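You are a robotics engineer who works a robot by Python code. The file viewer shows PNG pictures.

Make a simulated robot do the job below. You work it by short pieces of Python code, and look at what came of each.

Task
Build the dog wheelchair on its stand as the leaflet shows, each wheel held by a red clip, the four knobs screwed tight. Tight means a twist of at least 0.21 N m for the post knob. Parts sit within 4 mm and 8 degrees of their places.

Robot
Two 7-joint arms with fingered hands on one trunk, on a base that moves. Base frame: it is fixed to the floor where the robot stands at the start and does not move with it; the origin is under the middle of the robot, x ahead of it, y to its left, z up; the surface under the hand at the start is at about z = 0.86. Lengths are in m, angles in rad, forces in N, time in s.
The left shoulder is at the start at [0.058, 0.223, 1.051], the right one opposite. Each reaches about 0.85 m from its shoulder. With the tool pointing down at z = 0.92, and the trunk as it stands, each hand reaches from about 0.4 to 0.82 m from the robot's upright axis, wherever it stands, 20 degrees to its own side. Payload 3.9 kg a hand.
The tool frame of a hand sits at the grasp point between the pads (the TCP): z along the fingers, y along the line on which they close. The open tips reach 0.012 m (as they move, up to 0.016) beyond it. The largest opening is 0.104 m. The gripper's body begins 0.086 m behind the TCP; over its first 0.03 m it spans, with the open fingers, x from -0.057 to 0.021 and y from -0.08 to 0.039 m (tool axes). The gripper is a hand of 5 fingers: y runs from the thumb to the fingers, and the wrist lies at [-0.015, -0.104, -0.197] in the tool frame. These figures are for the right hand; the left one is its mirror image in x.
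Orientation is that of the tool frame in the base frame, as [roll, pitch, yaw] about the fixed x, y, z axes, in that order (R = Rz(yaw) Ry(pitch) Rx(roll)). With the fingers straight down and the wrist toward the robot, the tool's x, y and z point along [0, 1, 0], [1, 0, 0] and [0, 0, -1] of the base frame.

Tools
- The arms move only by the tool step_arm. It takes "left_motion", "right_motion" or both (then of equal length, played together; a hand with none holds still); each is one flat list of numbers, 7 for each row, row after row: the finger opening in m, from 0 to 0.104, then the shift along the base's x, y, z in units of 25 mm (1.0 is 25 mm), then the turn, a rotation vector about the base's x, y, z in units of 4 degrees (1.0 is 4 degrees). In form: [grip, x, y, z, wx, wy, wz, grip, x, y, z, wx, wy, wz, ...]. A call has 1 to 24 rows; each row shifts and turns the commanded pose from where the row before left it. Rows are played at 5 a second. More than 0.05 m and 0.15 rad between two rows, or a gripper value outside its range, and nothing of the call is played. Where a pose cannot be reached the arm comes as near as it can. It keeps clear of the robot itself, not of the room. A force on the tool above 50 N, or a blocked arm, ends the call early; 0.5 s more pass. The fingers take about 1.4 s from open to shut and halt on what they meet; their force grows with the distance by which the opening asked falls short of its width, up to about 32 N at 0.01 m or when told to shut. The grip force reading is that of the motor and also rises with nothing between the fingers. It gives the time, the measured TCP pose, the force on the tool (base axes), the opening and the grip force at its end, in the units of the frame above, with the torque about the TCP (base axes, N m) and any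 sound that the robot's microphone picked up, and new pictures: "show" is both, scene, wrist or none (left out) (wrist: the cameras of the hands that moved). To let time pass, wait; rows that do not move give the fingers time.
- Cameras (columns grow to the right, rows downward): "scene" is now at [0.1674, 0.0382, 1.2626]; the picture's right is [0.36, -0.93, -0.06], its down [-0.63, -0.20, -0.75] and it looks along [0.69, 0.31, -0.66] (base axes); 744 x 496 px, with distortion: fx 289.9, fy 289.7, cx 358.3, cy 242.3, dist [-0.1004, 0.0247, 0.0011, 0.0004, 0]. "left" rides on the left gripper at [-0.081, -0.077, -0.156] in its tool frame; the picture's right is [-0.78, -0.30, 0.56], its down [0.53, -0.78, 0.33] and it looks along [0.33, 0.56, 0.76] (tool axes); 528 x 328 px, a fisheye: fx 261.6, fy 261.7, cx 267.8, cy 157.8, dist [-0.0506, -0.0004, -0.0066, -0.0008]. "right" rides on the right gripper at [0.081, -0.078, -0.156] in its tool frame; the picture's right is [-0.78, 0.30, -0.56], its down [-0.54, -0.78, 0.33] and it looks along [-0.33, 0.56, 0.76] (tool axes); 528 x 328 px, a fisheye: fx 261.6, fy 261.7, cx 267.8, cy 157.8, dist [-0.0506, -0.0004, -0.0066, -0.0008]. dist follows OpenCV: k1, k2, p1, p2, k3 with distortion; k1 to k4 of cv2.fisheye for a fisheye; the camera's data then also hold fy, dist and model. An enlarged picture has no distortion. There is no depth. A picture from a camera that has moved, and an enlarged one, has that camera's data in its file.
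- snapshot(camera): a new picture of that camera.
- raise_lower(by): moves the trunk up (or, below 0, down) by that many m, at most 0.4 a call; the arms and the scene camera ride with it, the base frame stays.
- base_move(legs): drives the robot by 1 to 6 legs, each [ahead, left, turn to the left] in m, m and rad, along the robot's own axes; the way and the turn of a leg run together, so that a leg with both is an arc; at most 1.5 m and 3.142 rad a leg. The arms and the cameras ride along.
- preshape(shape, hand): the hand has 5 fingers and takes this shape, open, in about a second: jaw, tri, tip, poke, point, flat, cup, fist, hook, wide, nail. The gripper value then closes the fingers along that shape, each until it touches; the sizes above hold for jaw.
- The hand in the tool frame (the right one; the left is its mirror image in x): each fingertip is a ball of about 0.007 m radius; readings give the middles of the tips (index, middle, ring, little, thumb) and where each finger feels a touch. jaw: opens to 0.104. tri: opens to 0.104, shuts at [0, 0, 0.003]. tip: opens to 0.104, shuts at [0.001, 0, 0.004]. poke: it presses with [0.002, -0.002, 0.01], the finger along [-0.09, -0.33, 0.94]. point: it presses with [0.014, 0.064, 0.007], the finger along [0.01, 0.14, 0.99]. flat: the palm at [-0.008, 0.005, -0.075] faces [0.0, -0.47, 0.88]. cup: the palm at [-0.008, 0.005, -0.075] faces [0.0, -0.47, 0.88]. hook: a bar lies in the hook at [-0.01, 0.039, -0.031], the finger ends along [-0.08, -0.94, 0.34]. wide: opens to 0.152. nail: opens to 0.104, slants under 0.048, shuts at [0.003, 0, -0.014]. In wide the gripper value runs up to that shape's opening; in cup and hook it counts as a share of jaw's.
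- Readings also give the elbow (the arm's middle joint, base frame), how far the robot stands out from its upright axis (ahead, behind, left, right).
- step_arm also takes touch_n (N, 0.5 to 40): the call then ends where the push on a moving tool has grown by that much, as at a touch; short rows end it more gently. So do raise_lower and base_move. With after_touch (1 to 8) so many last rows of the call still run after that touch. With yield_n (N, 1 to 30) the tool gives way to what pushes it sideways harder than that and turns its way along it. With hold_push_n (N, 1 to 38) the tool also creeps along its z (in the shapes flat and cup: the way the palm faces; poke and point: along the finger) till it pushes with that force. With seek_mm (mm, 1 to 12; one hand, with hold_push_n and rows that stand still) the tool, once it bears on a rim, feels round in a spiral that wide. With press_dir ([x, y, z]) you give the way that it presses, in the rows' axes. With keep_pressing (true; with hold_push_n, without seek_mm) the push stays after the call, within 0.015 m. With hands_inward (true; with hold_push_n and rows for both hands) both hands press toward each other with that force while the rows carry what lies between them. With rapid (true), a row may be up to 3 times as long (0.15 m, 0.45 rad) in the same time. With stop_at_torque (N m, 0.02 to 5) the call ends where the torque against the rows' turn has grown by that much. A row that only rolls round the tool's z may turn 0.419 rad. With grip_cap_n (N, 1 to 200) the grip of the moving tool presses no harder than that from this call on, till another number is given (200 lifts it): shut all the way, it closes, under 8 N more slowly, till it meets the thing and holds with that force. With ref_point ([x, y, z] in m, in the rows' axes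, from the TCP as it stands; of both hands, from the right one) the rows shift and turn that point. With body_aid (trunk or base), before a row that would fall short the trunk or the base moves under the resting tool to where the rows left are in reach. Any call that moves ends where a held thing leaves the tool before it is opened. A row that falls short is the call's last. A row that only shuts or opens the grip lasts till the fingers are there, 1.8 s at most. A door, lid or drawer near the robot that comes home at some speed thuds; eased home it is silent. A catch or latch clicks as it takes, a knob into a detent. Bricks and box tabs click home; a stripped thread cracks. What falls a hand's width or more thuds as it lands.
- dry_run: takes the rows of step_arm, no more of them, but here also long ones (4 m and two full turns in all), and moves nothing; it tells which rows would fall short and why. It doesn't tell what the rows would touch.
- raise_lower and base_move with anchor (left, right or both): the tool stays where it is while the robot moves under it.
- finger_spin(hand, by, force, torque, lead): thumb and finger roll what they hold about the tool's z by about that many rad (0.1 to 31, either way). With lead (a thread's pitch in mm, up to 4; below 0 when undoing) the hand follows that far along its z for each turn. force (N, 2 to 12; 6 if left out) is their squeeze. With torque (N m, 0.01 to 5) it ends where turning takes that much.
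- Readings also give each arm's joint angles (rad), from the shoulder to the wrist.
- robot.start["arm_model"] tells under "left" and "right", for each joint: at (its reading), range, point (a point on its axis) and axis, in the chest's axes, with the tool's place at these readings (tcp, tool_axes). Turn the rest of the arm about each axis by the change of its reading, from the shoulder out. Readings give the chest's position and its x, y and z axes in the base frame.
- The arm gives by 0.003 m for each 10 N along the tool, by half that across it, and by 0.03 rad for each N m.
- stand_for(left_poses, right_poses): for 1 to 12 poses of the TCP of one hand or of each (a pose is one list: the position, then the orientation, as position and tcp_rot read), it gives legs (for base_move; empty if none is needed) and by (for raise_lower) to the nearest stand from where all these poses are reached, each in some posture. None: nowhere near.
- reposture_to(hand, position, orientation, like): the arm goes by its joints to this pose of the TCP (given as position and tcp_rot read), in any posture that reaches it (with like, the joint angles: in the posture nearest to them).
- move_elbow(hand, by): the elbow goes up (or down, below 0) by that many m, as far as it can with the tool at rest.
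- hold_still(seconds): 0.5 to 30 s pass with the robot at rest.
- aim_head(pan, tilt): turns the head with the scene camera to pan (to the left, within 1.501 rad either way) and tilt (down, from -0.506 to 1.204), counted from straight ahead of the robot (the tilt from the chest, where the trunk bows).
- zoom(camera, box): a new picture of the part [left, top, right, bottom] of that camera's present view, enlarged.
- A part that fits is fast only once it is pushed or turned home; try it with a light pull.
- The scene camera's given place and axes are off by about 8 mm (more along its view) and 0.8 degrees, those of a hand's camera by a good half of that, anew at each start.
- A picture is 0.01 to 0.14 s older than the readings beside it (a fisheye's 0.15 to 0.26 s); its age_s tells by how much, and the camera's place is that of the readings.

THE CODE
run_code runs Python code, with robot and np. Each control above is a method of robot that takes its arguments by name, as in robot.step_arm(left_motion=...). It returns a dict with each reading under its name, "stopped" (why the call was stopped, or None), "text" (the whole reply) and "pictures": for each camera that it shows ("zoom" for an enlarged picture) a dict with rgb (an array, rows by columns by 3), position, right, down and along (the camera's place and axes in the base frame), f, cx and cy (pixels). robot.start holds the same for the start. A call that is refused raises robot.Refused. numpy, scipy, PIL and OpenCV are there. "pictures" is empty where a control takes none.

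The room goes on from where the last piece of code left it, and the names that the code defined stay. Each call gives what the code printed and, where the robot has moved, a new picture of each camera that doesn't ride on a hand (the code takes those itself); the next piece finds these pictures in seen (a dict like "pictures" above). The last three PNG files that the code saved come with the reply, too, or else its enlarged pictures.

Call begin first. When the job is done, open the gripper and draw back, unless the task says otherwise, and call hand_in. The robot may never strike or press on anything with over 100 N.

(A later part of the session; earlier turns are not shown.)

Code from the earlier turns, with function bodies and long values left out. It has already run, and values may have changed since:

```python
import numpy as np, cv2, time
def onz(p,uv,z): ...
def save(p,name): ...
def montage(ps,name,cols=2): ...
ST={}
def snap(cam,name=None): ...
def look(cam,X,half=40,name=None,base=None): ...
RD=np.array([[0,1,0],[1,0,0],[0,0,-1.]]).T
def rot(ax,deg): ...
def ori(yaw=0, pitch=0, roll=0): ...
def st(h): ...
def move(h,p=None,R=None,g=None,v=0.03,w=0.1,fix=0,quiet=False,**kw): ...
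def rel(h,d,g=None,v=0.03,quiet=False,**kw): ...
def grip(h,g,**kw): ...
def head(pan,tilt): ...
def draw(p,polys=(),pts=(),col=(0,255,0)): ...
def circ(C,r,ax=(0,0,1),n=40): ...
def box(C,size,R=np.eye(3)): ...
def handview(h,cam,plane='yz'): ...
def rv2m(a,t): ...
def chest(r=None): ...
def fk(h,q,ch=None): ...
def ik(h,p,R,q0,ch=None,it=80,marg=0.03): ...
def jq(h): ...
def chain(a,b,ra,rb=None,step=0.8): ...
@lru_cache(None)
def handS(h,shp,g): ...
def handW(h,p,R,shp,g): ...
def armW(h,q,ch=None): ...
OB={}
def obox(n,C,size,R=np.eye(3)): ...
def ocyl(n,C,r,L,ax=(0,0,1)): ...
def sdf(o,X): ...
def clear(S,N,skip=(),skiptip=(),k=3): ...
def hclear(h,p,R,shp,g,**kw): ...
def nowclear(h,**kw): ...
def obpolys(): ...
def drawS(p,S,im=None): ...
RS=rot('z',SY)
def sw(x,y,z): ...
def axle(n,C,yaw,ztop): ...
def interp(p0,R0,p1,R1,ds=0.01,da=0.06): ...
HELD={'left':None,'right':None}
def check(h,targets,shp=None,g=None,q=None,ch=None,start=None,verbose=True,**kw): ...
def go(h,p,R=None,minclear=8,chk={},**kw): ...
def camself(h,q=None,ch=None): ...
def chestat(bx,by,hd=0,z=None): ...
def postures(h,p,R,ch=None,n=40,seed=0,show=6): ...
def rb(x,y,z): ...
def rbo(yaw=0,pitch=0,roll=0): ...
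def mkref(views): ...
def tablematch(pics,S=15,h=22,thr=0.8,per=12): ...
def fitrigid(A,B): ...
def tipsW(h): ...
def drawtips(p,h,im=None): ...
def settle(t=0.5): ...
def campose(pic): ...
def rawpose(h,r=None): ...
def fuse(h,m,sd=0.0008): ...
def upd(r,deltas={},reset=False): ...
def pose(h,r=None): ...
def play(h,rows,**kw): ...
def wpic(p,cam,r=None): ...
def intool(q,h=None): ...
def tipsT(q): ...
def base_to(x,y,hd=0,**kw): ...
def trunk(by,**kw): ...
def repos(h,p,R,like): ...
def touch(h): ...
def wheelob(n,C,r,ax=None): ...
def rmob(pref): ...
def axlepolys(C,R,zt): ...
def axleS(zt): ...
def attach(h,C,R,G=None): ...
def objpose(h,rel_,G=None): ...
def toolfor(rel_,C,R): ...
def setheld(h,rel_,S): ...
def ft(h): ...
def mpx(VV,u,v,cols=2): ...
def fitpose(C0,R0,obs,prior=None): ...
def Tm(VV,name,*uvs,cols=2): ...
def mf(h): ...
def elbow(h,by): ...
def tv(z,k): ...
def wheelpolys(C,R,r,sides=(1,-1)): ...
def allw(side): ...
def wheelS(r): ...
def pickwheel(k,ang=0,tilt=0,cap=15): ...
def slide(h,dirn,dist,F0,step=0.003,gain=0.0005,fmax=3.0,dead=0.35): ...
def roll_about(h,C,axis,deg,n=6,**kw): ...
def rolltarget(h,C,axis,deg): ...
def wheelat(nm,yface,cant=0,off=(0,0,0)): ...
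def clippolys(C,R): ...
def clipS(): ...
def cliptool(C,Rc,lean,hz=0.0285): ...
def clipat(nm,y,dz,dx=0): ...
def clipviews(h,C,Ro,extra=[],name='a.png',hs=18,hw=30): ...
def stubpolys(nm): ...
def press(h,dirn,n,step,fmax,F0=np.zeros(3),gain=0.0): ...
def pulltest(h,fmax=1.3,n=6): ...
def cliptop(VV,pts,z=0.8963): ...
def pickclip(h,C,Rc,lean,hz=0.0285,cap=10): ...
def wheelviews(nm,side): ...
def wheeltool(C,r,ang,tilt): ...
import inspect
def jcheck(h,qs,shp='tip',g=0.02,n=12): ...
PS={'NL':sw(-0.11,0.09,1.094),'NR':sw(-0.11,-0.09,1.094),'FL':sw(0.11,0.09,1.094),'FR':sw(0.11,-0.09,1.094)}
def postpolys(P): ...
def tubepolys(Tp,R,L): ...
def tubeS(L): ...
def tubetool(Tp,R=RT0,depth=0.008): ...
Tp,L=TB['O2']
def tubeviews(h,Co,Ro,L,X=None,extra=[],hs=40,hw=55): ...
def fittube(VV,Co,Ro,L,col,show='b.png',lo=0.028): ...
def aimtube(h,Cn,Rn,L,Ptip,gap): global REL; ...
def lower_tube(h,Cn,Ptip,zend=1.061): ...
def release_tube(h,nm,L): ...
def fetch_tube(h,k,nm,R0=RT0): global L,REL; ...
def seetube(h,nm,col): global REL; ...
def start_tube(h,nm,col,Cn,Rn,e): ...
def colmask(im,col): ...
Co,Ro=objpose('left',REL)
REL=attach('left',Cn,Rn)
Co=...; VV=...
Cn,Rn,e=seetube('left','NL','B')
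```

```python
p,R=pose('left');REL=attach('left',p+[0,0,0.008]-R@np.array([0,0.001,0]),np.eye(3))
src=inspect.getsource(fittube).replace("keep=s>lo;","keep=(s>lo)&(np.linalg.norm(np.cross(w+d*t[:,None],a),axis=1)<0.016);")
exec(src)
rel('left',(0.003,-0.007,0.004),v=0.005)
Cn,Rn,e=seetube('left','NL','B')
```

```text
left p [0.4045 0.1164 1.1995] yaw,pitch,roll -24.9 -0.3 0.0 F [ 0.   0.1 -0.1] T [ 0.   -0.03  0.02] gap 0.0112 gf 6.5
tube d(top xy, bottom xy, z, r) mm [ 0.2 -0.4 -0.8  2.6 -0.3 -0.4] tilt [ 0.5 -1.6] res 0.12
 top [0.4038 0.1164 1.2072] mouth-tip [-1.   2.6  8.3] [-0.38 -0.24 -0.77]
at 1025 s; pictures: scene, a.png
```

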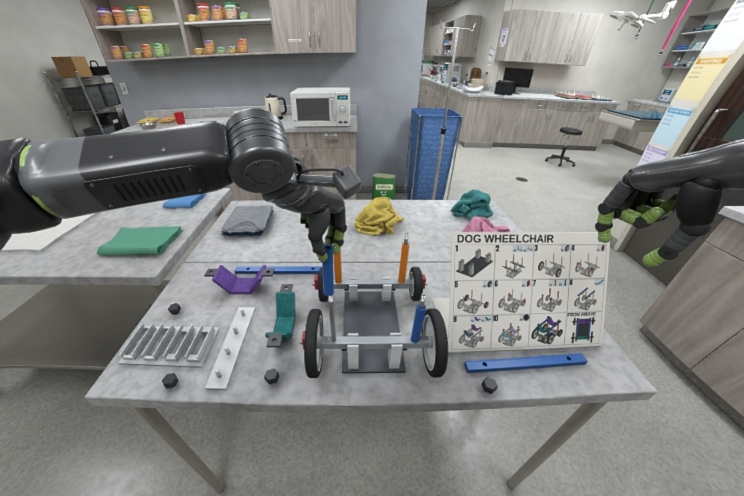

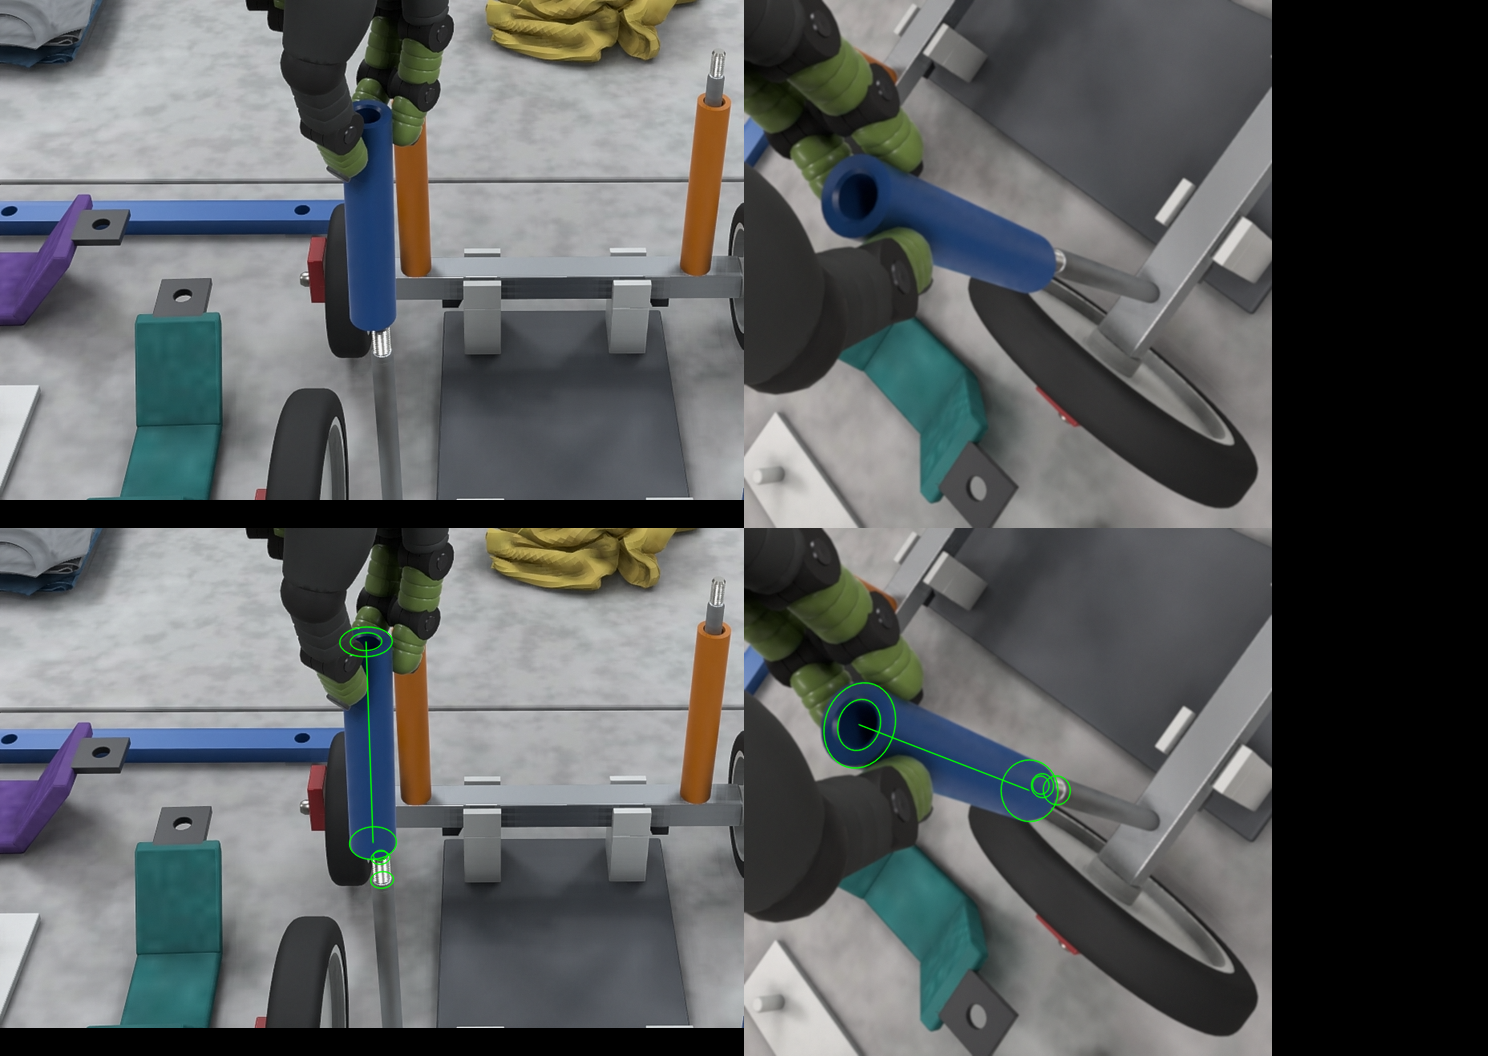

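```python
Cn,Rn,e=start_tube('left','NL','B',Cn,Rn,e)
if np.linalg.norm(e[:2])<0.003 and e[2]<-0.006 and mf('left')[2]<0.5:
    lower_tube('left',Cn,PS['NL'])
    Co=np.r_[PS['NL'][:2],1.061];VV=tubeviews('left',Co,np.eye(3),L,X=Co-[0,0,0.06],extra=postpolys(PS['NL']),hs=45,hw=60)
```

```text
tube d(top xy, bottom xy, z, r) mm [-2.5 -1.2 -0.3 -0.9  0.2 -0.6] tilt [-0.7 -1.8] res 0.16
 top [0.4022 0.1126 1.2039] mouth-tip [-0.4 -0.8  5. ] [-0.18  0.08 -0.58]
[ 0.13  0.02 -0.7 ]
[ 0.13 -0.49 -0.82]
[ 0.09 -0.3  -0.68]
[-0.27  0.02 -0.43]
tube d(top xy, bottom xy, z, r) mm [ 5.8  1.9  1.1  2.  -0.3 -0.4] tilt [ 1.9 -1.8] res 0.11
 top [0.4082 0.115  1.1878] mouth-tip [  1.    1.5 -11.1] [ 0.06  0.03 -0.63]
[ 0.02  0.16 -0.36]
  top z 1.1783 [-0.12 -0.1  -0.51]
  top z 1.1742 [ 0.3  -0.38 -0.65]
  top z 1.1701 [ 0.33 -0.23 -0.92]
  top z 1.1665 [ 0.2  -0.36 -0.58]
  top z 1.1464 [-0.08 -0.31 -0.62]
  top z 1.1264 [ 0.15 -0.34 -0.39]
  top z 1.1061 [ 1.   -0.91 -0.62]
  top z 1.0859 [ 0.63 -0.34 -0.11]
  top z 1.0758 [ 0.14 -0.02 -0.4 ]
  top z 1.0657 [0.57 0.66 0.09]
  top z 1.0642 [ 0.6   0.56 -0.45]
  top z 1.0627 [ 0.54 -0.26 -0.45]
  top z 1.0612 [ 0.55 -0.11  0.12]
  top z 1.0600 [ 0.85 -0.87  2.88]
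at 1050 s; pictures: scene, a.png
```

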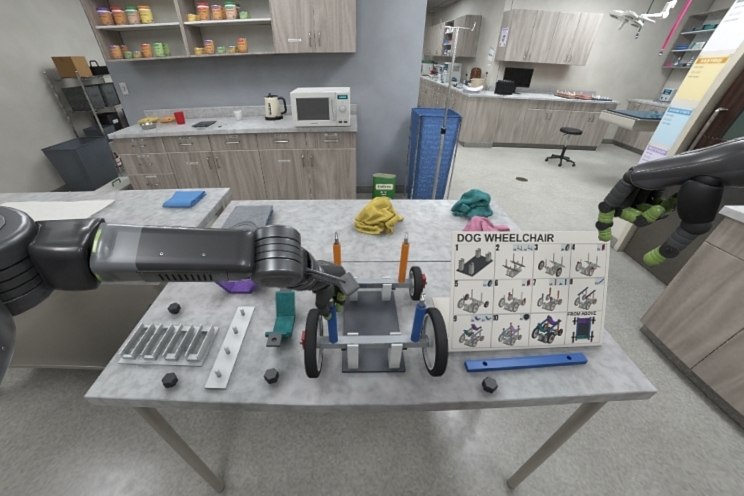

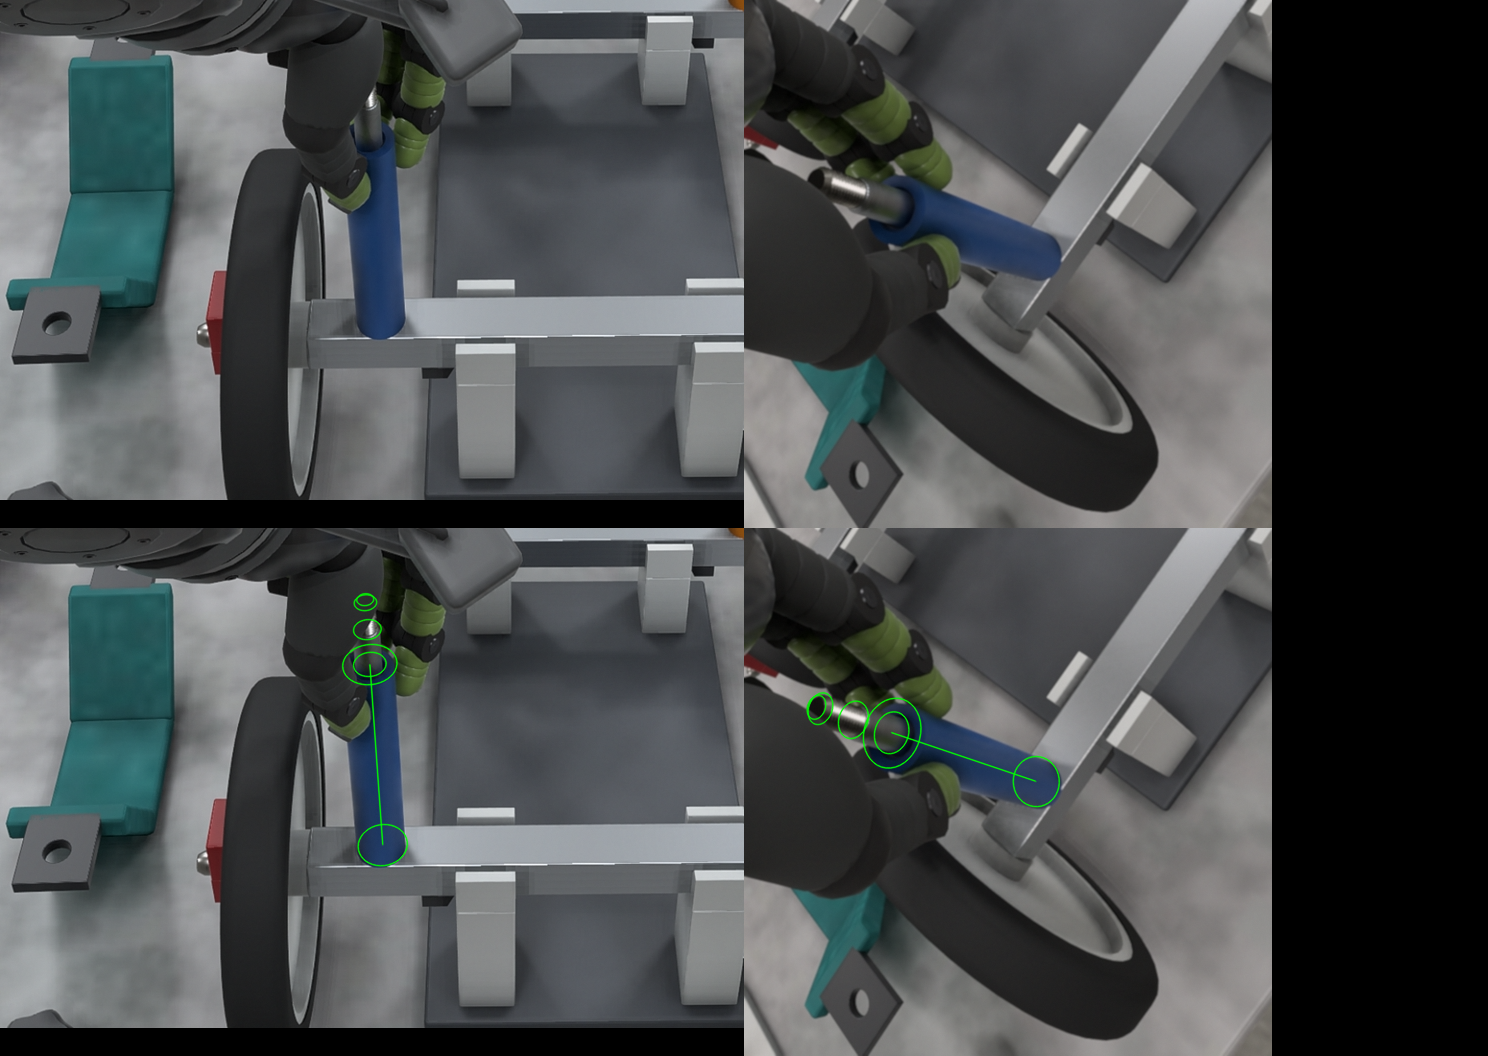

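```python
release_tube('left','NL',L)
go('left',[0.42,0.42,1.25],ori(-10),quiet=True)
base_to(0.1,0.2,0)
S=head(0.2,0.75)
print(OB['railL'],OB['railR'])
settle();S=snap('scene')
ZA=[look('scene',np.array([0.743,0.452,0.87]),16,base=S),look('scene',np.array([0.746,0.205,0.87]),16,base=S)]
go('left',[0.7,0.33,1.06],ori(0),quiet=True)
settle();B=snap('left');save(B,'b.png')
ZB=[look('left',np.array([0.743,0.452,0.87]),28,base=B),look('left',np.array([0.746,0.205,0.87]),28,base=B)]
VV=ZA+ZB;montage(VV,'a.png')
```

```text
left p [0.4024 0.1166 1.051 ] yaw,pitch,roll -24.9 -0.5 -0.1 F [-0.8  0.1  0.4] T [-0.02  0.01 -0.01] gap 0.0422 gf 0.0
base [0.0976 0.2015] 0.1 None
('box', array([0.7445, 0.327 , 0.869 ]), array([0.011, 0.155, 0.008]), array([[ 0.9999, -0.0122,  0.    ],
       [ 0.0122,  0.9999,  0.    ],
       [ 0.    ,  0.    ,  1.    ]])) ('box', array([ 0.4  , -0.352,  0.869]), array([0.011, 0.155, 0.008]), array([[ 0.999 , -0.0436,  0.    ],
       [ 0.0436,  0.999 ,  0.    ],
       [ 0.    ,  0.    ,  1.    ]]))
at 1066 s; pictures: scene, b.png, a.png
```

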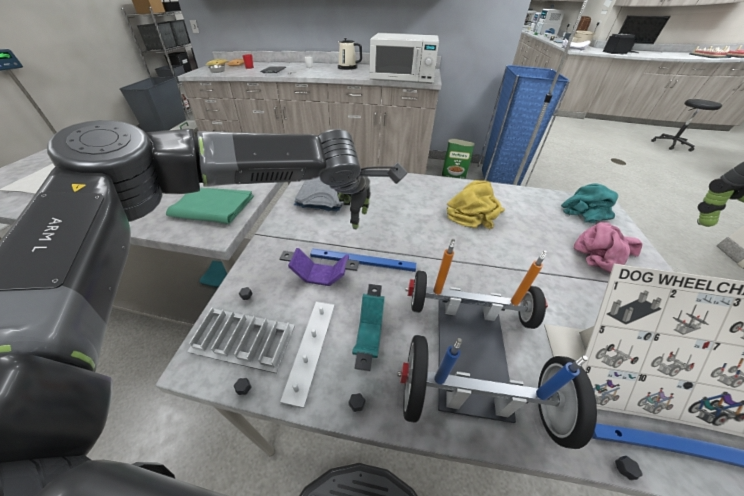

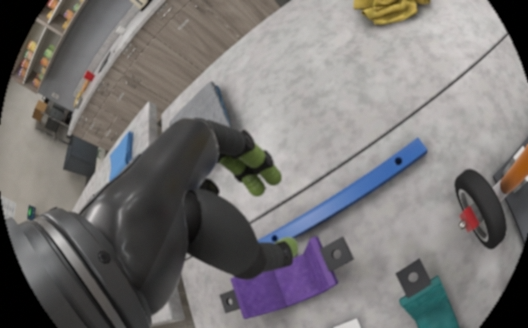

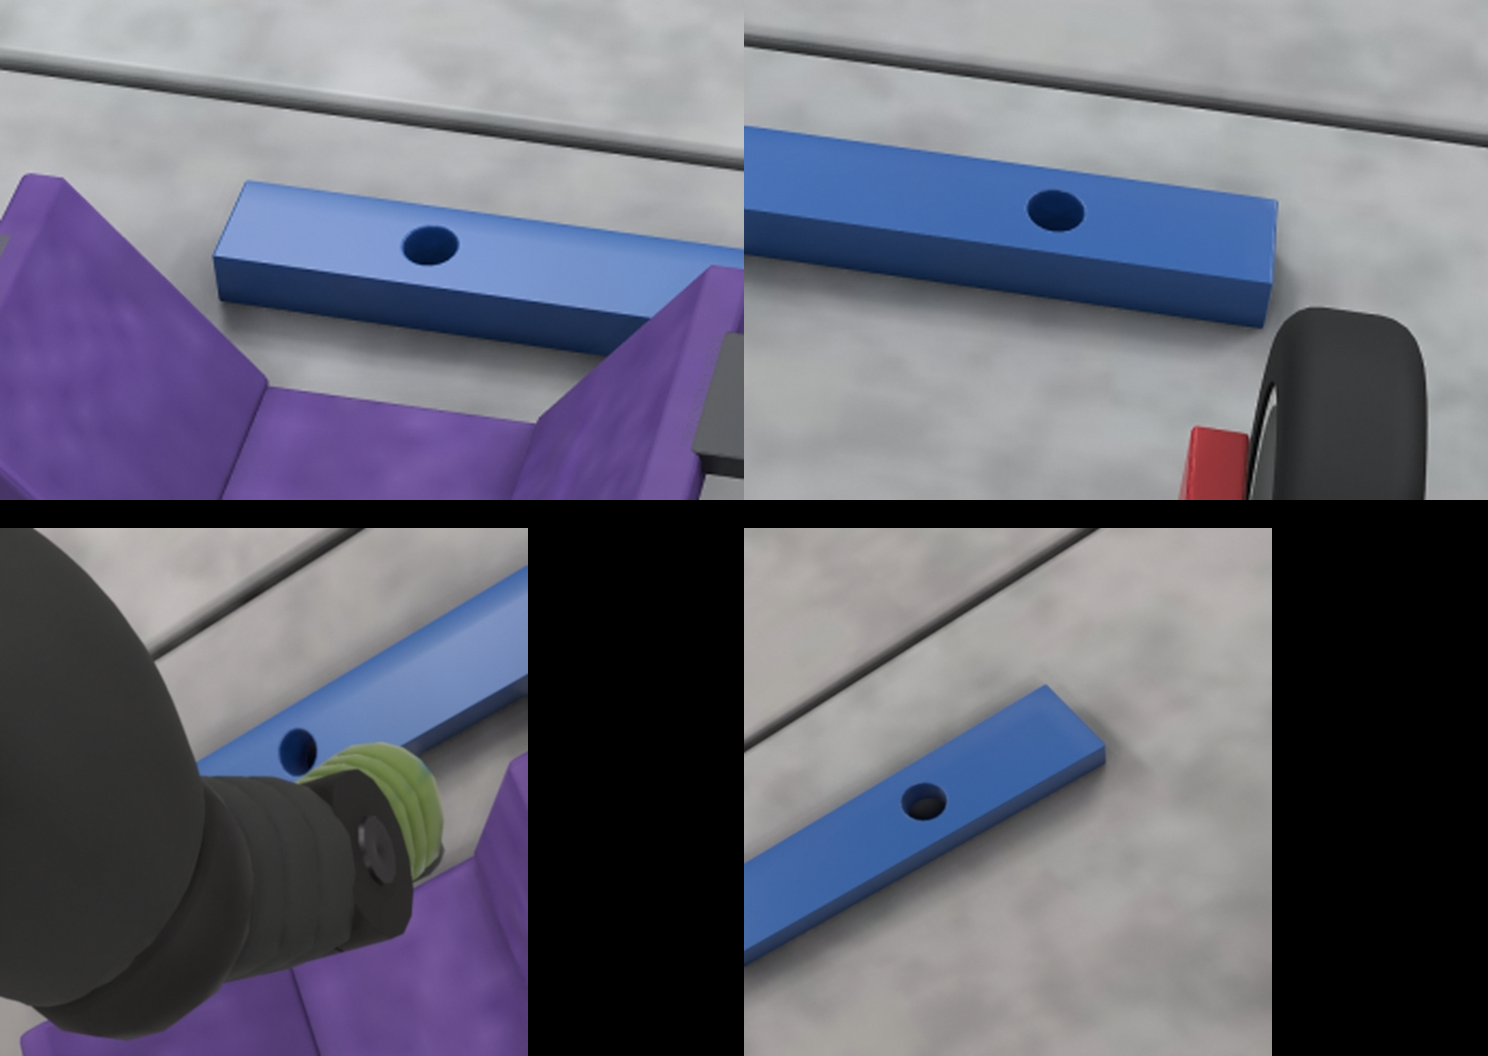

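```python
H1=Tm(VV,'holeL',(430,245),(297,751));H2=Tm(VV,'holeR',(1056,210),(924,801))
c1=Tm(VV,'farR',(1278,200),(1046,685));c2=Tm(VV,'nearR',(1271,283),(1105,745));c3=Tm(VV,'nearRb',(1264,327),(1105,763))
for zt in (0.875,0.877):
    print(zt,[onz(*mpx(VV,u,v),zt).round(4) for u,v in ((430,245),(1056,210),(246,181),(214,256),(1278,200),(1271,283))])
    print('hole dia',np.linalg.norm(onz(*mpx(VV,1027,209),zt)-onz(*mpx(VV,1085,212),zt)))
print(np.linalg.norm(H1-H2))
```

```text
holeL [0.7451 0.4385 0.8733] err [0. 0.]
holeR [0.7489 0.2182 0.8741] err [0.2 0.2]
farR [0.761  0.1738 0.8746] err [0. 0.]
nearR [0.7378 0.1735 0.8744] err [0.2 0.2]
nearRb [0.7378 0.1734 0.8608] err [0.1 0.1]
0.875 [array([0.7435, 0.4379, 0.875 ]), array([0.748 , 0.2184, 0.875 ]), array([0.7539, 0.4827, 0.875 ]), array([0.7305, 0.4819, 0.875 ]), array([0.7606, 0.1738, 0.875 ]), array([0.7371, 0.1737, 0.875 ])]
hole dia 0.01189038880417779
0.877 [array([0.7416, 0.4372, 0.877 ]), array([0.7461, 0.2184, 0.877 ]), array([0.752 , 0.4818, 0.877 ]), array([0.7286, 0.481 , 0.877 ]), array([0.7586, 0.174 , 0.877 ]), array([0.7352, 0.1739, 0.877 ])]
hole dia 0.011850821170277817
0.22036179393884445
at 1066 s; pictures: none, as the robot has not moved
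```

```python
RAILSZ=(0.023,0.31,0.014)
def railpolys(C,R): return box(C,RAILSZ,R)+[circ(C+R@np.array([0,s*0.11,0.007]),0.006,R[:,2]) for s in(1,-1)]
def railS(): return chain((0,-0.148,0),(0,0.148,0),0.01)
CR=np.array([0.7467,0.3282,0.8675]);RR=rot('z',1.05);obox('railL',CR,RAILSZ,RR)
Rg=RR@RD;Pg=np.r_[CR[:2],0.8735]
print(hclear('left',Pg,Rg,'tri',0.04,skip=('railL',),k=4))
check('left',[(Pg+[0,0,0.1],Rg),(Pg,Rg)],g=0.04,skip=('railL','table'))
REL0=(Rg.T@(CR-Pg),Rg.T@RR)
Ct=sw(0,0.09,1.061+0.007);Pt,Rt=toolfor(REL0,Ct,RS@rot('z',-90))
print(Pt,hclear('left',Pt,Rt,'tri',0.02,k=4))
for b in [(0.1,0.2,0),(0.0,0.2,-20),(0.0,0.25,-25),(0.0,0.1,-15)]:
    print(b);q,ok=ik('left',Pt,Rt,np.array([1.8,0.8,-1.7,1.5,2.0,-1.0,-1.0]),chestat(*b));print(ok,q.round(2),camself('left',q,chestat(*b)),clear(*armW('left',q,chestat(*b)),k=1))
```

```text
[(2, 'table', 'tipF'), (9, 'purpletabs', 'thumb'), (17, 'purple', 'thumb'), (77, 'wFL', 'cam')]
 to [0.747 0.328 0.974] ik True hand (48, 'purple', 'tipT') arm (188, 'A2postL', 'fore')  cam 48 q [ 1.58  0.38 -1.93  1.17  1.13 -0.85  1.09]
 to [0.747 0.328 0.874] ik True hand (9, 'purpletabs', 'thumb') arm (106, 'purple', 'fore')  cam 48 q [ 1.4   0.29 -1.97  0.98  1.03 -0.69  1.14]
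[0.5138 0.1192 1.074 ] [(62, 'A2postL', 'curl'), (78, 'tubeFL', 'curl'), (85, 'wNL', 'tipT'), (86, 'tubeNL', 'tipF')]
(0.1, 0.2, 0)
True [ 1.74  0.32 -1.78  1.64  1.95 -0.79 -0.37] 48 [(183, 'A2postL', 'fore')]
(0.0, 0.2, -20)
True [ 1.74  0.69 -1.8   1.56  1.98 -0.85 -0.48] 48 [(183, 'A2postL', 'fore')]
(0.0, 0.25, -25)
True [ 1.75  0.68 -1.83  1.55  1.94 -0.81 -0.37] 48 [(183, 'A2postL', 'fore')]
(0.0, 0.1, -15)
True [ 1.72  0.83 -1.77  1.61  2.05 -0.93 -0.68] 43 [(183, 'A2postL', 'fore')]
at 1066 s; pictures: none, as the robot has not moved
```

```python
grip('left',0.04)
go('left',Pg+[0.002,0,0.1],Rg,quiet=True)
go('left',Pg+[0.002,0,0.02],Rg,v=0.015,chk=dict(skip=('railL',)),minclear=5)
move('left',Pg+[0.0005,0,0],Rg,v=0.004,touch_n=3)
settle();S=snap('scene');B=snap('left')
VV=[look('scene',CR,25,base=S),look('left',CR,50,base=B)]
montage(VV+[drawtips(dict(v,rgb=draw(v,railpolys(CR,RR))),'left') for v in VV],'a.png');ft('left');print(mf('left'))
```

```text
left p [0.6985 0.3299 1.0606] yaw,pitch,roll 0.0 -0.1 -0.2 F [ 0.5  0.2 -0.2] T [0.01 0.01 0.  ] gap 0.0403 gf 0.1
left p [0.7488 0.3285 0.8934] yaw,pitch,roll 1.2 -0.0 0.2 F [-0.5  0.   0.2] T [ 0.01 -0.    0.01] gap 0.0402 gf 0.2
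left p [0.7474 0.3283 0.8734] yaw,pitch,roll 1.1 -0.0 -0.2 F [-0.4  0.1  0.3] T [ 0.   -0.03  0.01] gap 0.0402 gf 0.0
t 1072.0 I [-8.3 27.2  4. ] M [ 9.3 26.9  4.4] T [ -0.1 -27.2   3.1] gf 0.3 F [0.5 0.3 0.1]
[-0.1  -0.01 -0.18]
at 1072 s; pictures: scene, a.png
```

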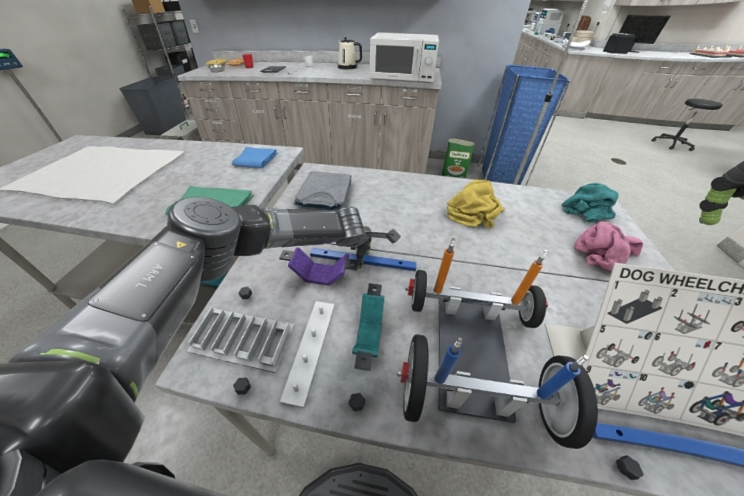

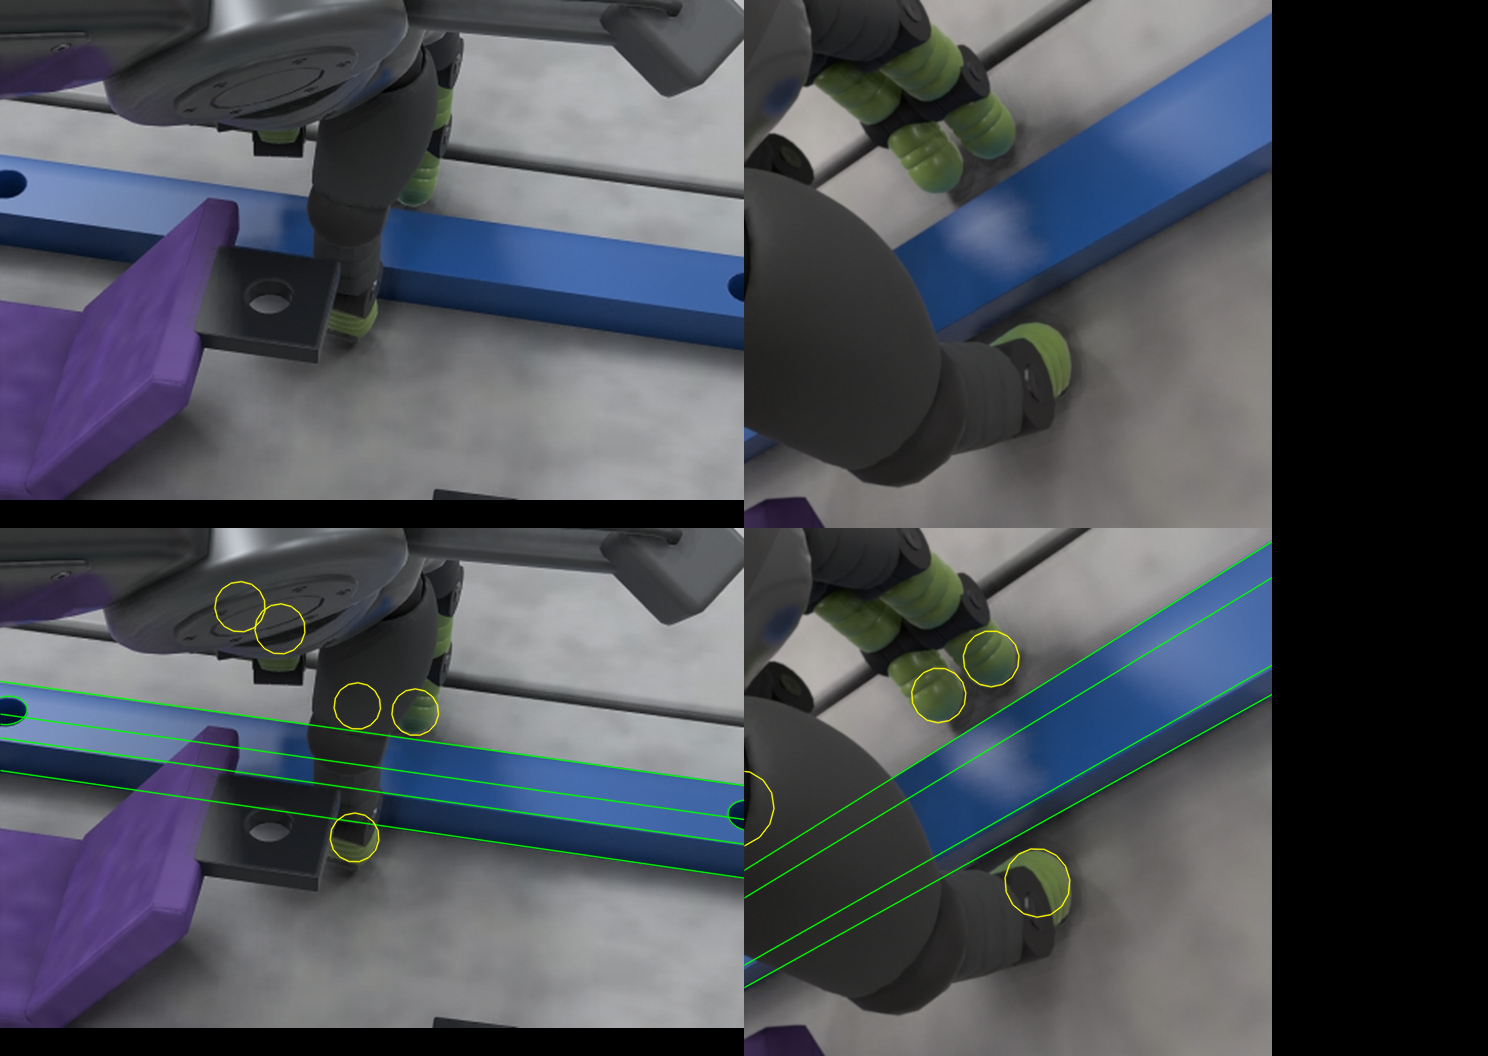

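```python
grip('left',0.028,grip_cap_n=13);grip('left',0.0,grip_cap_n=13);ft('left');touch('left')
REL=attach('left',CR,RR);setheld('left',REL,railS());rmob('railL')
rel('left',(0,0,0.02),v=0.004)
def railviews(h,C,R,extra=[],hs=22,hw=35,name='a.png'):
    settle();S=snap('scene');B=snap(h);VV=[]
    for cam,b,hh in(('scene',S,hs),(h,B,hw)):
        for s in(1,-1): VV.append(look(cam,C+R@np.array([0,s*0.12,0]),hh,base=b))
    montage([draw(v,railpolys(C,R)+extra) for v in VV],name);return VV
Co,Ro=objpose('left',REL);VV=railviews('left',Co,Ro);print(mf('left'));ft('left')
```

```text
left p [0.748  0.3283 0.8727] yaw,pitch,roll 1.1 -0.0 -0.2 F [-0.9 -0.5 -1. ] T [ 0.01 -0.02 -0.04] gap 0.0276 gf 0.2
left p [0.748  0.3283 0.8727] yaw,pitch,roll 1.1 -0.0 -0.2 F [0.5 1.2 0.6] T [ 0.    0.   -0.03] gap 0.0205 gf 13.4
t 1074.5 I [-9.1 17.5  2.8] M [ 8.7 17.6  4.2] T [ -0.4 -16.9   3.6] gf 13.4 F [0.5 1.2 0.6]
left touch ['left_touch: [[-0.009, 0.0123, 0.0026], [0.008, 0.0115, 0.0043], -, -, [0.0004, -0.0115, 0.0029]]'] tips [[-0.0091, 0.0175, 0.0028], [0.0087, 0.0176, 0.0042], [-0.0004, -0.0169, 0.0036]]
left p [0.7481 0.3284 0.8933] yaw,pitch,roll 1.1 0.1 -0.2 F [ 0.1 -0.8 -0.9] T [-0.01 -0.02 -0.02] gap 0.0199 gf 13.1
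[-0.36  0.31 -1.09]
t 1076.4 I [-9.1 17.5  2.8] M [ 8.7 17.6  4.2] T [ -0.4 -16.9   3.6] gf 12.1 F [-0.3 -0.4 -1.2]
at 1076 s; pictures: scene, a.png
```

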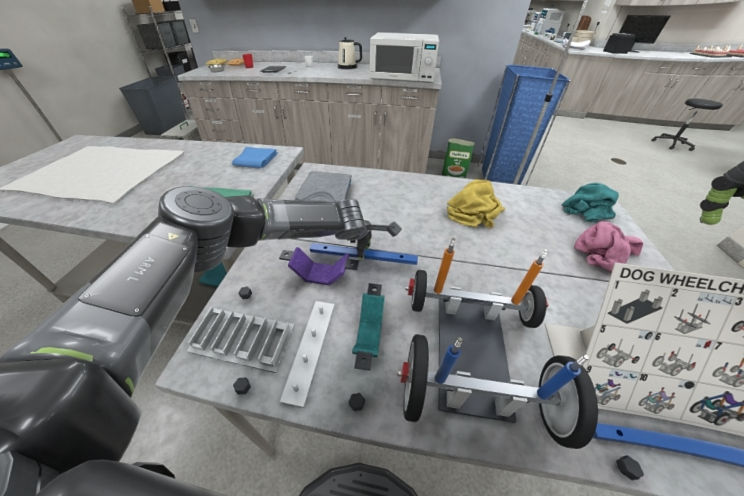

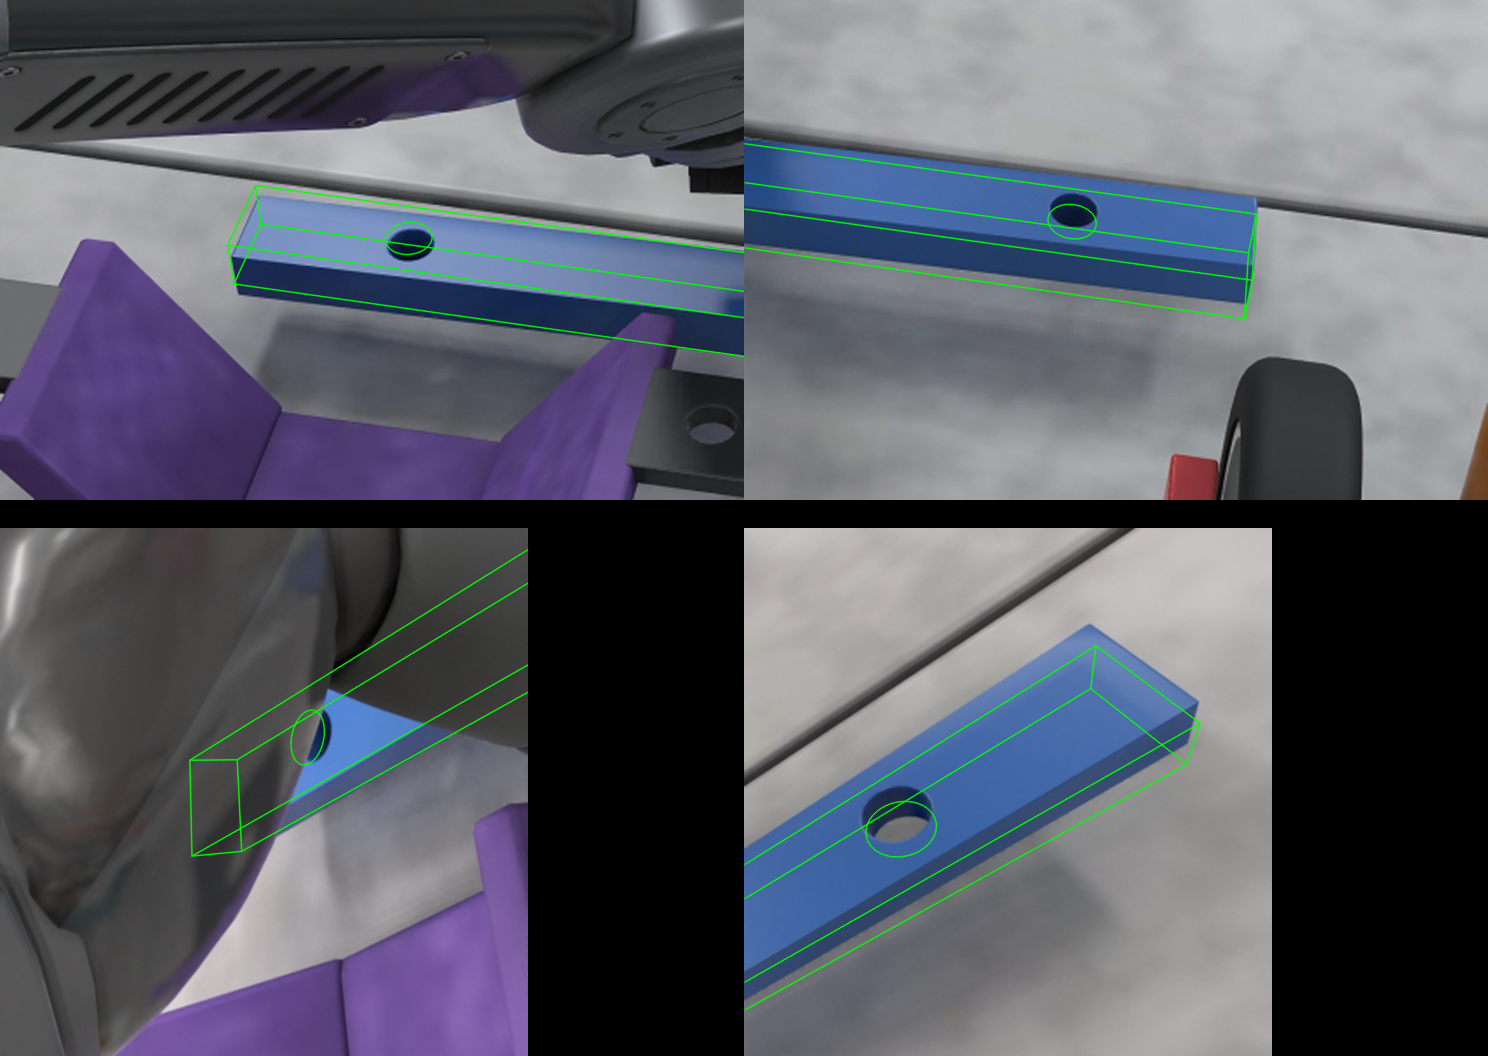

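```python
p,R=pose('left');go('left',[p[0],p[1],1.15],R,minclear=5,quiet=True)
RRt=RS@rot('z',-90)
def railat(sy,zb): return sw(0,sy,zb+0.007)
Pt,Rt=toolfor(REL,railat(0.09,1.14),RRt)
go('left',[0.6,0.27,1.15],ori(-50),w=0.07,quiet=True)
go('left',Pt,Rt,w=0.07,v=0.02,quiet=True)
Pt,Rt=toolfor(REL,railat(0.09,1.112),RRt)
go('left',Pt,Rt,v=0.01)
head(-0.1,0.85)
print(jq('left'),camself('left'))
Co,Ro=objpose('left',REL);VV=railviews('left',Co,Ro,postpolys(PS['FL'])+postpolys(PS['NL']),hs=26,hw=40);print(mf('left'));ft('left')
```

```text
left p [0.5139 0.1179 1.1242] yaw,pitch,roll -88.5 -0.3 -0.2 F [ 0.9  0.4 -1.7] T [ 0.03  0.   -0.03] gap 0.0201 gf 13.3
[ 1.674  0.318 -1.538  1.607  1.852 -1.012 -0.3  ] 48
[-0.26 -0.15 -1.08]
t 1087.0 I [-9.1 17.5  2.8] M [ 7.6 15.9  3.4] T [ -0.3 -15.8   2.6] gf 12.3 F [-0.2 -0.5 -1.1]
at 1087 s; pictures: scene, a.png
```

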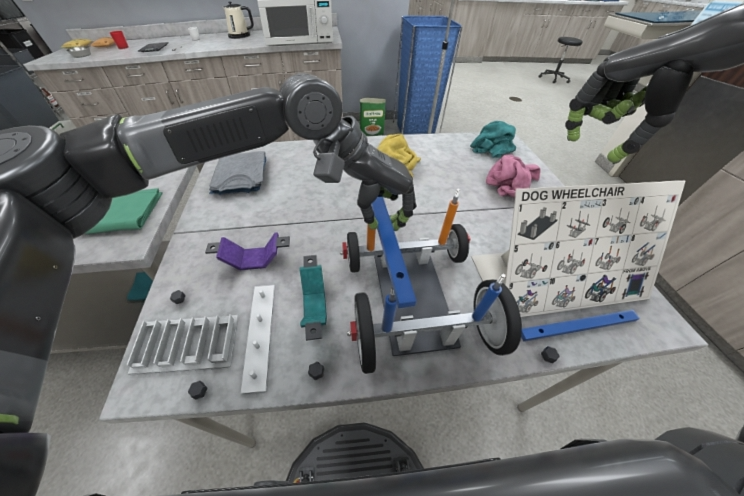

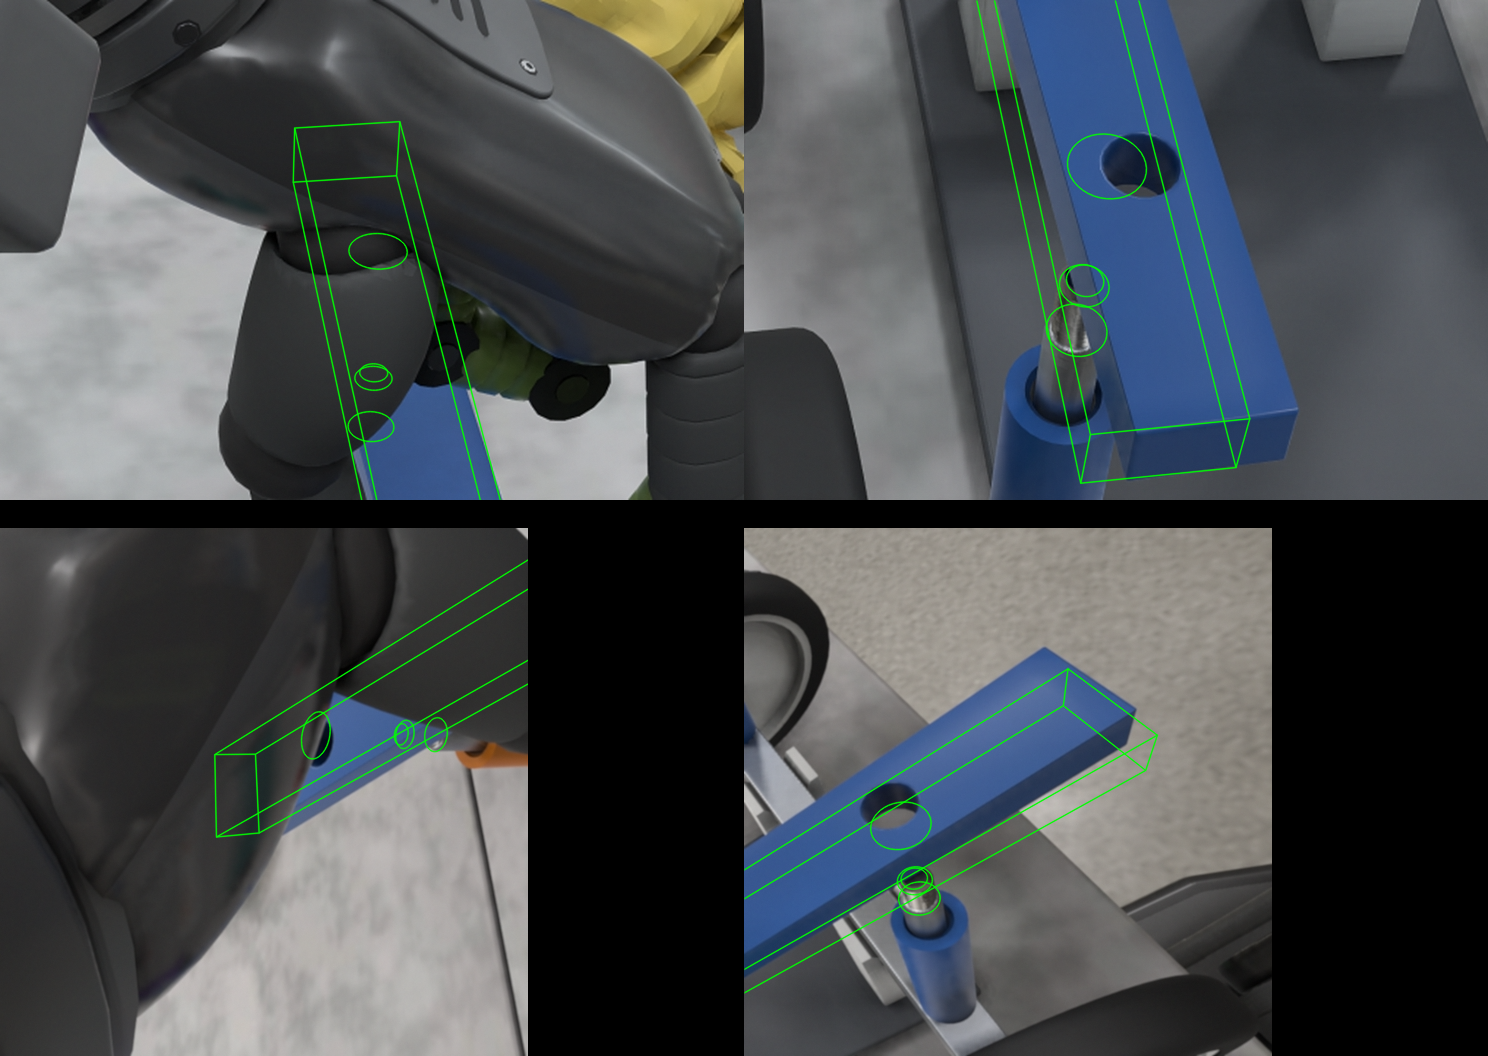

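```python
st('right')
go('right',[0.72,-0.08,1.21],ori(75))
print(jq('right'),camself('right'),nowclear('right'))
settle();S=snap('scene');B=snap('left');B2=snap('right');save(B2,'b.png')
Co,Ro=objpose('left',REL)
hn=Co+Ro@np.array([0,-0.115,-0.01]);hf=Co+Ro@np.array([0,0.115,-0.01])
VV=[look('scene',hn,26,base=S),look('left',hn,40,base=B),look('right',hf,28,base=B2),look('right',hn,28,base=B2)]
montage(VV,'a.png')
montage([draw(v,railpolys(Co,Ro)+postpolys(PS['FL'])+postpolys(PS['NL'])) for v in VV],'c.png')
```

```text
right p [ 0.4585 -0.1304  1.2994] yaw,pitch,roll 25.5 0.3 -0.2 F [-0.1 -0.3  0.6] T [ 0.02 -0.01  0.  ] gap 0.0407 gf 0.0
 to [ 0.72 -0.08  1.21] ik False hand (117, 'leaf', 'tipT') arm (181, 'A1postR', 'upper')  cam -28 q [ 1.79  0.32 -1.38  0.13  1.99 -1.72 -1.37]
right hand would fall short: row 1 (row 1: the arm is stretched; short by 0.004 m and 0.017 rad; no clear posture reaches the last pose from here; it does with the base 0.1 m ahead and 0.0 to the left; it does with the tool turned by [0.0, -0.262, 0.0] rad about the base axes; with body_aid the robot looks for a place from which the rows are in reach)
Traceback (most recent call last):
  File "code160", line 2, in <module>
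    go('right',[0.72,-0.08,1.21],ori(75))
    ~~^^^^^^^^^^^^^^^^^^^^^^^^^^^^^^^^^^^
RuntimeError: not moved
at 1087 s; pictures: scene
```

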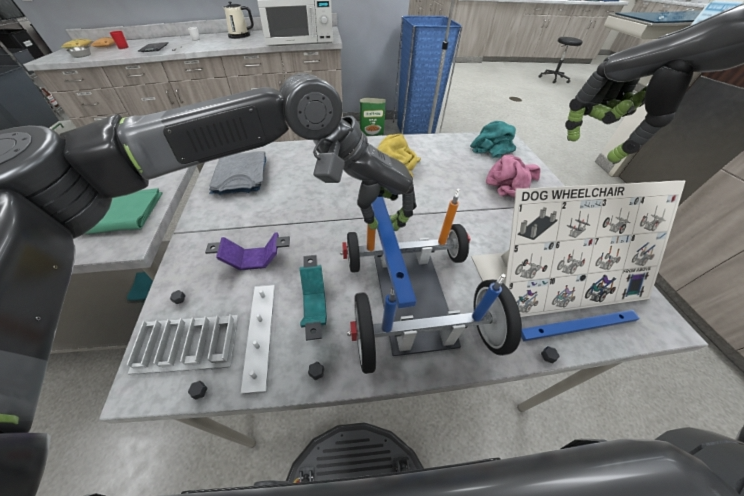

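```python
def otherS(h):
    o='left' if h=='right' else 'right';shp=ST[o+'_shape'] if ST[o+'_shape'] in('jaw','tri','tip','wide','nail') else 'tip'
    S=np.vstack([handW(o,*pose(o),shp,ST[o+'_finger_gap'])[0],armW(o,jq(o))[0]])
    if HELD[o] is not None:
        p,R=pose(o);S=np.vstack([S,np.c_[HELD[o][:,:3]@R.T+p,HELD[o][:,3]]])
    return S
def spdist(A,B): return (np.linalg.norm(A[:,None,:3]-B[None,:,:3],axis=2)-A[:,None,3]-B[None,:,3]).min()
def losclear(c,X,S,skipr=0.02):
    d=X-c;Ln=np.linalg.norm(d);d=d/Ln;t=np.clip((S[:,:3]-c)@d,0.03,Ln-skipr)
    return (np.linalg.norm(S[:,:3]-c-t[:,None]*d,axis=1)-S[:,3]).min()
def viewposes(h,X,cams,shp='tip',g=0.04,show=5,yaws=range(-30,100,15),pits=(0,15,30,45),rols=(-20,0,20)):
    sg=1 if h=='right' else -1;cm=np.array([0.081*sg,-0.078,-0.156]);al=np.array([-0.33*sg,0.56,0.76]);rt=np.array([-0.78,0.30*sg,-0.56*sg]);dn=np.array([-0.54*sg,-0.78,0.33])
    O=otherS(h);out=[];q0=jq(h)
    for c in cams:
        c=np.array(c,float);d=(X-c)/np.linalg.norm(X-c)
        for yw in yaws:
            for pt in pits:
                for rl in rols:
                    R=ori(yw*sg,pt,rl);dt=R.T@d
                    if dt@al<0.75 or abs(np.arctan2(dt@dn,dt@al))>0.42: continue
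                    p=c-R@cm;S,N=handW(h,p,R,shp,g)
                    if losclear(c,X,S[(N!='cam')&(N!='bracket')])<0.015: continue
                    cl=clear(S,N,k=1)[0][0]
                    if cl<30: continue
                    q,ok=ik(h,p,R,q0,marg=0.15,it=40)
                    if not ok or q[3]<0.5: continue
                    A=armW(h,q);co=spdist(np.vstack([S,A[0]]),O)*1000;ca=clear(*A,k=1)[0][0];cs=camself(h,q)
                    out.append((min(cl,co,ca,cs+40),p.round(3),(yw*sg,pt,rl),cl,round(co),ca,cs,q.round(2),round(float(dt@al),2)))
    out.sort(key=lambda t:-t[0])
    for o in out[:show]: print(*o)
    return out
o=viewposes('right',PS['FL']+[0,0,0.01],[(0.60,-0.08,1.28),(0.58,-0.1,1.32),(0.64,-0.06,1.3)])
```

```text
88 [ 0.713 -0.028  1.202] (45, 30, 20) 105 161 137 48 [ 1.51  0.91 -1.33  1.23  2.3  -0.82 -0.53] 0.77
83 [ 0.744 -0.     1.15 ] (45, 15, 20) 99 133 122 43 [ 1.55  0.63 -1.38  0.85  2.19 -1.08 -0.55] 0.75
80 [0.69  0.004 1.202] (60, 30, 20) 103 125 132 40 [ 1.51  0.81 -1.31  1.11  2.44 -1.05 -0.74] 0.87
79 [0.71  0.024 1.162] (60, 30, 20) 89 97 96 39 [ 1.44  0.73 -1.3   1.02  2.43 -1.02 -0.81] 0.85
76 [ 0.723 -0.014  1.224] (60, 30, 0) 133 162 159 36 [ 1.56  0.8  -1.27  1.1   2.29 -1.   -0.93] 0.78
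at 1087 s; pictures: none, as the robot has not moved
```

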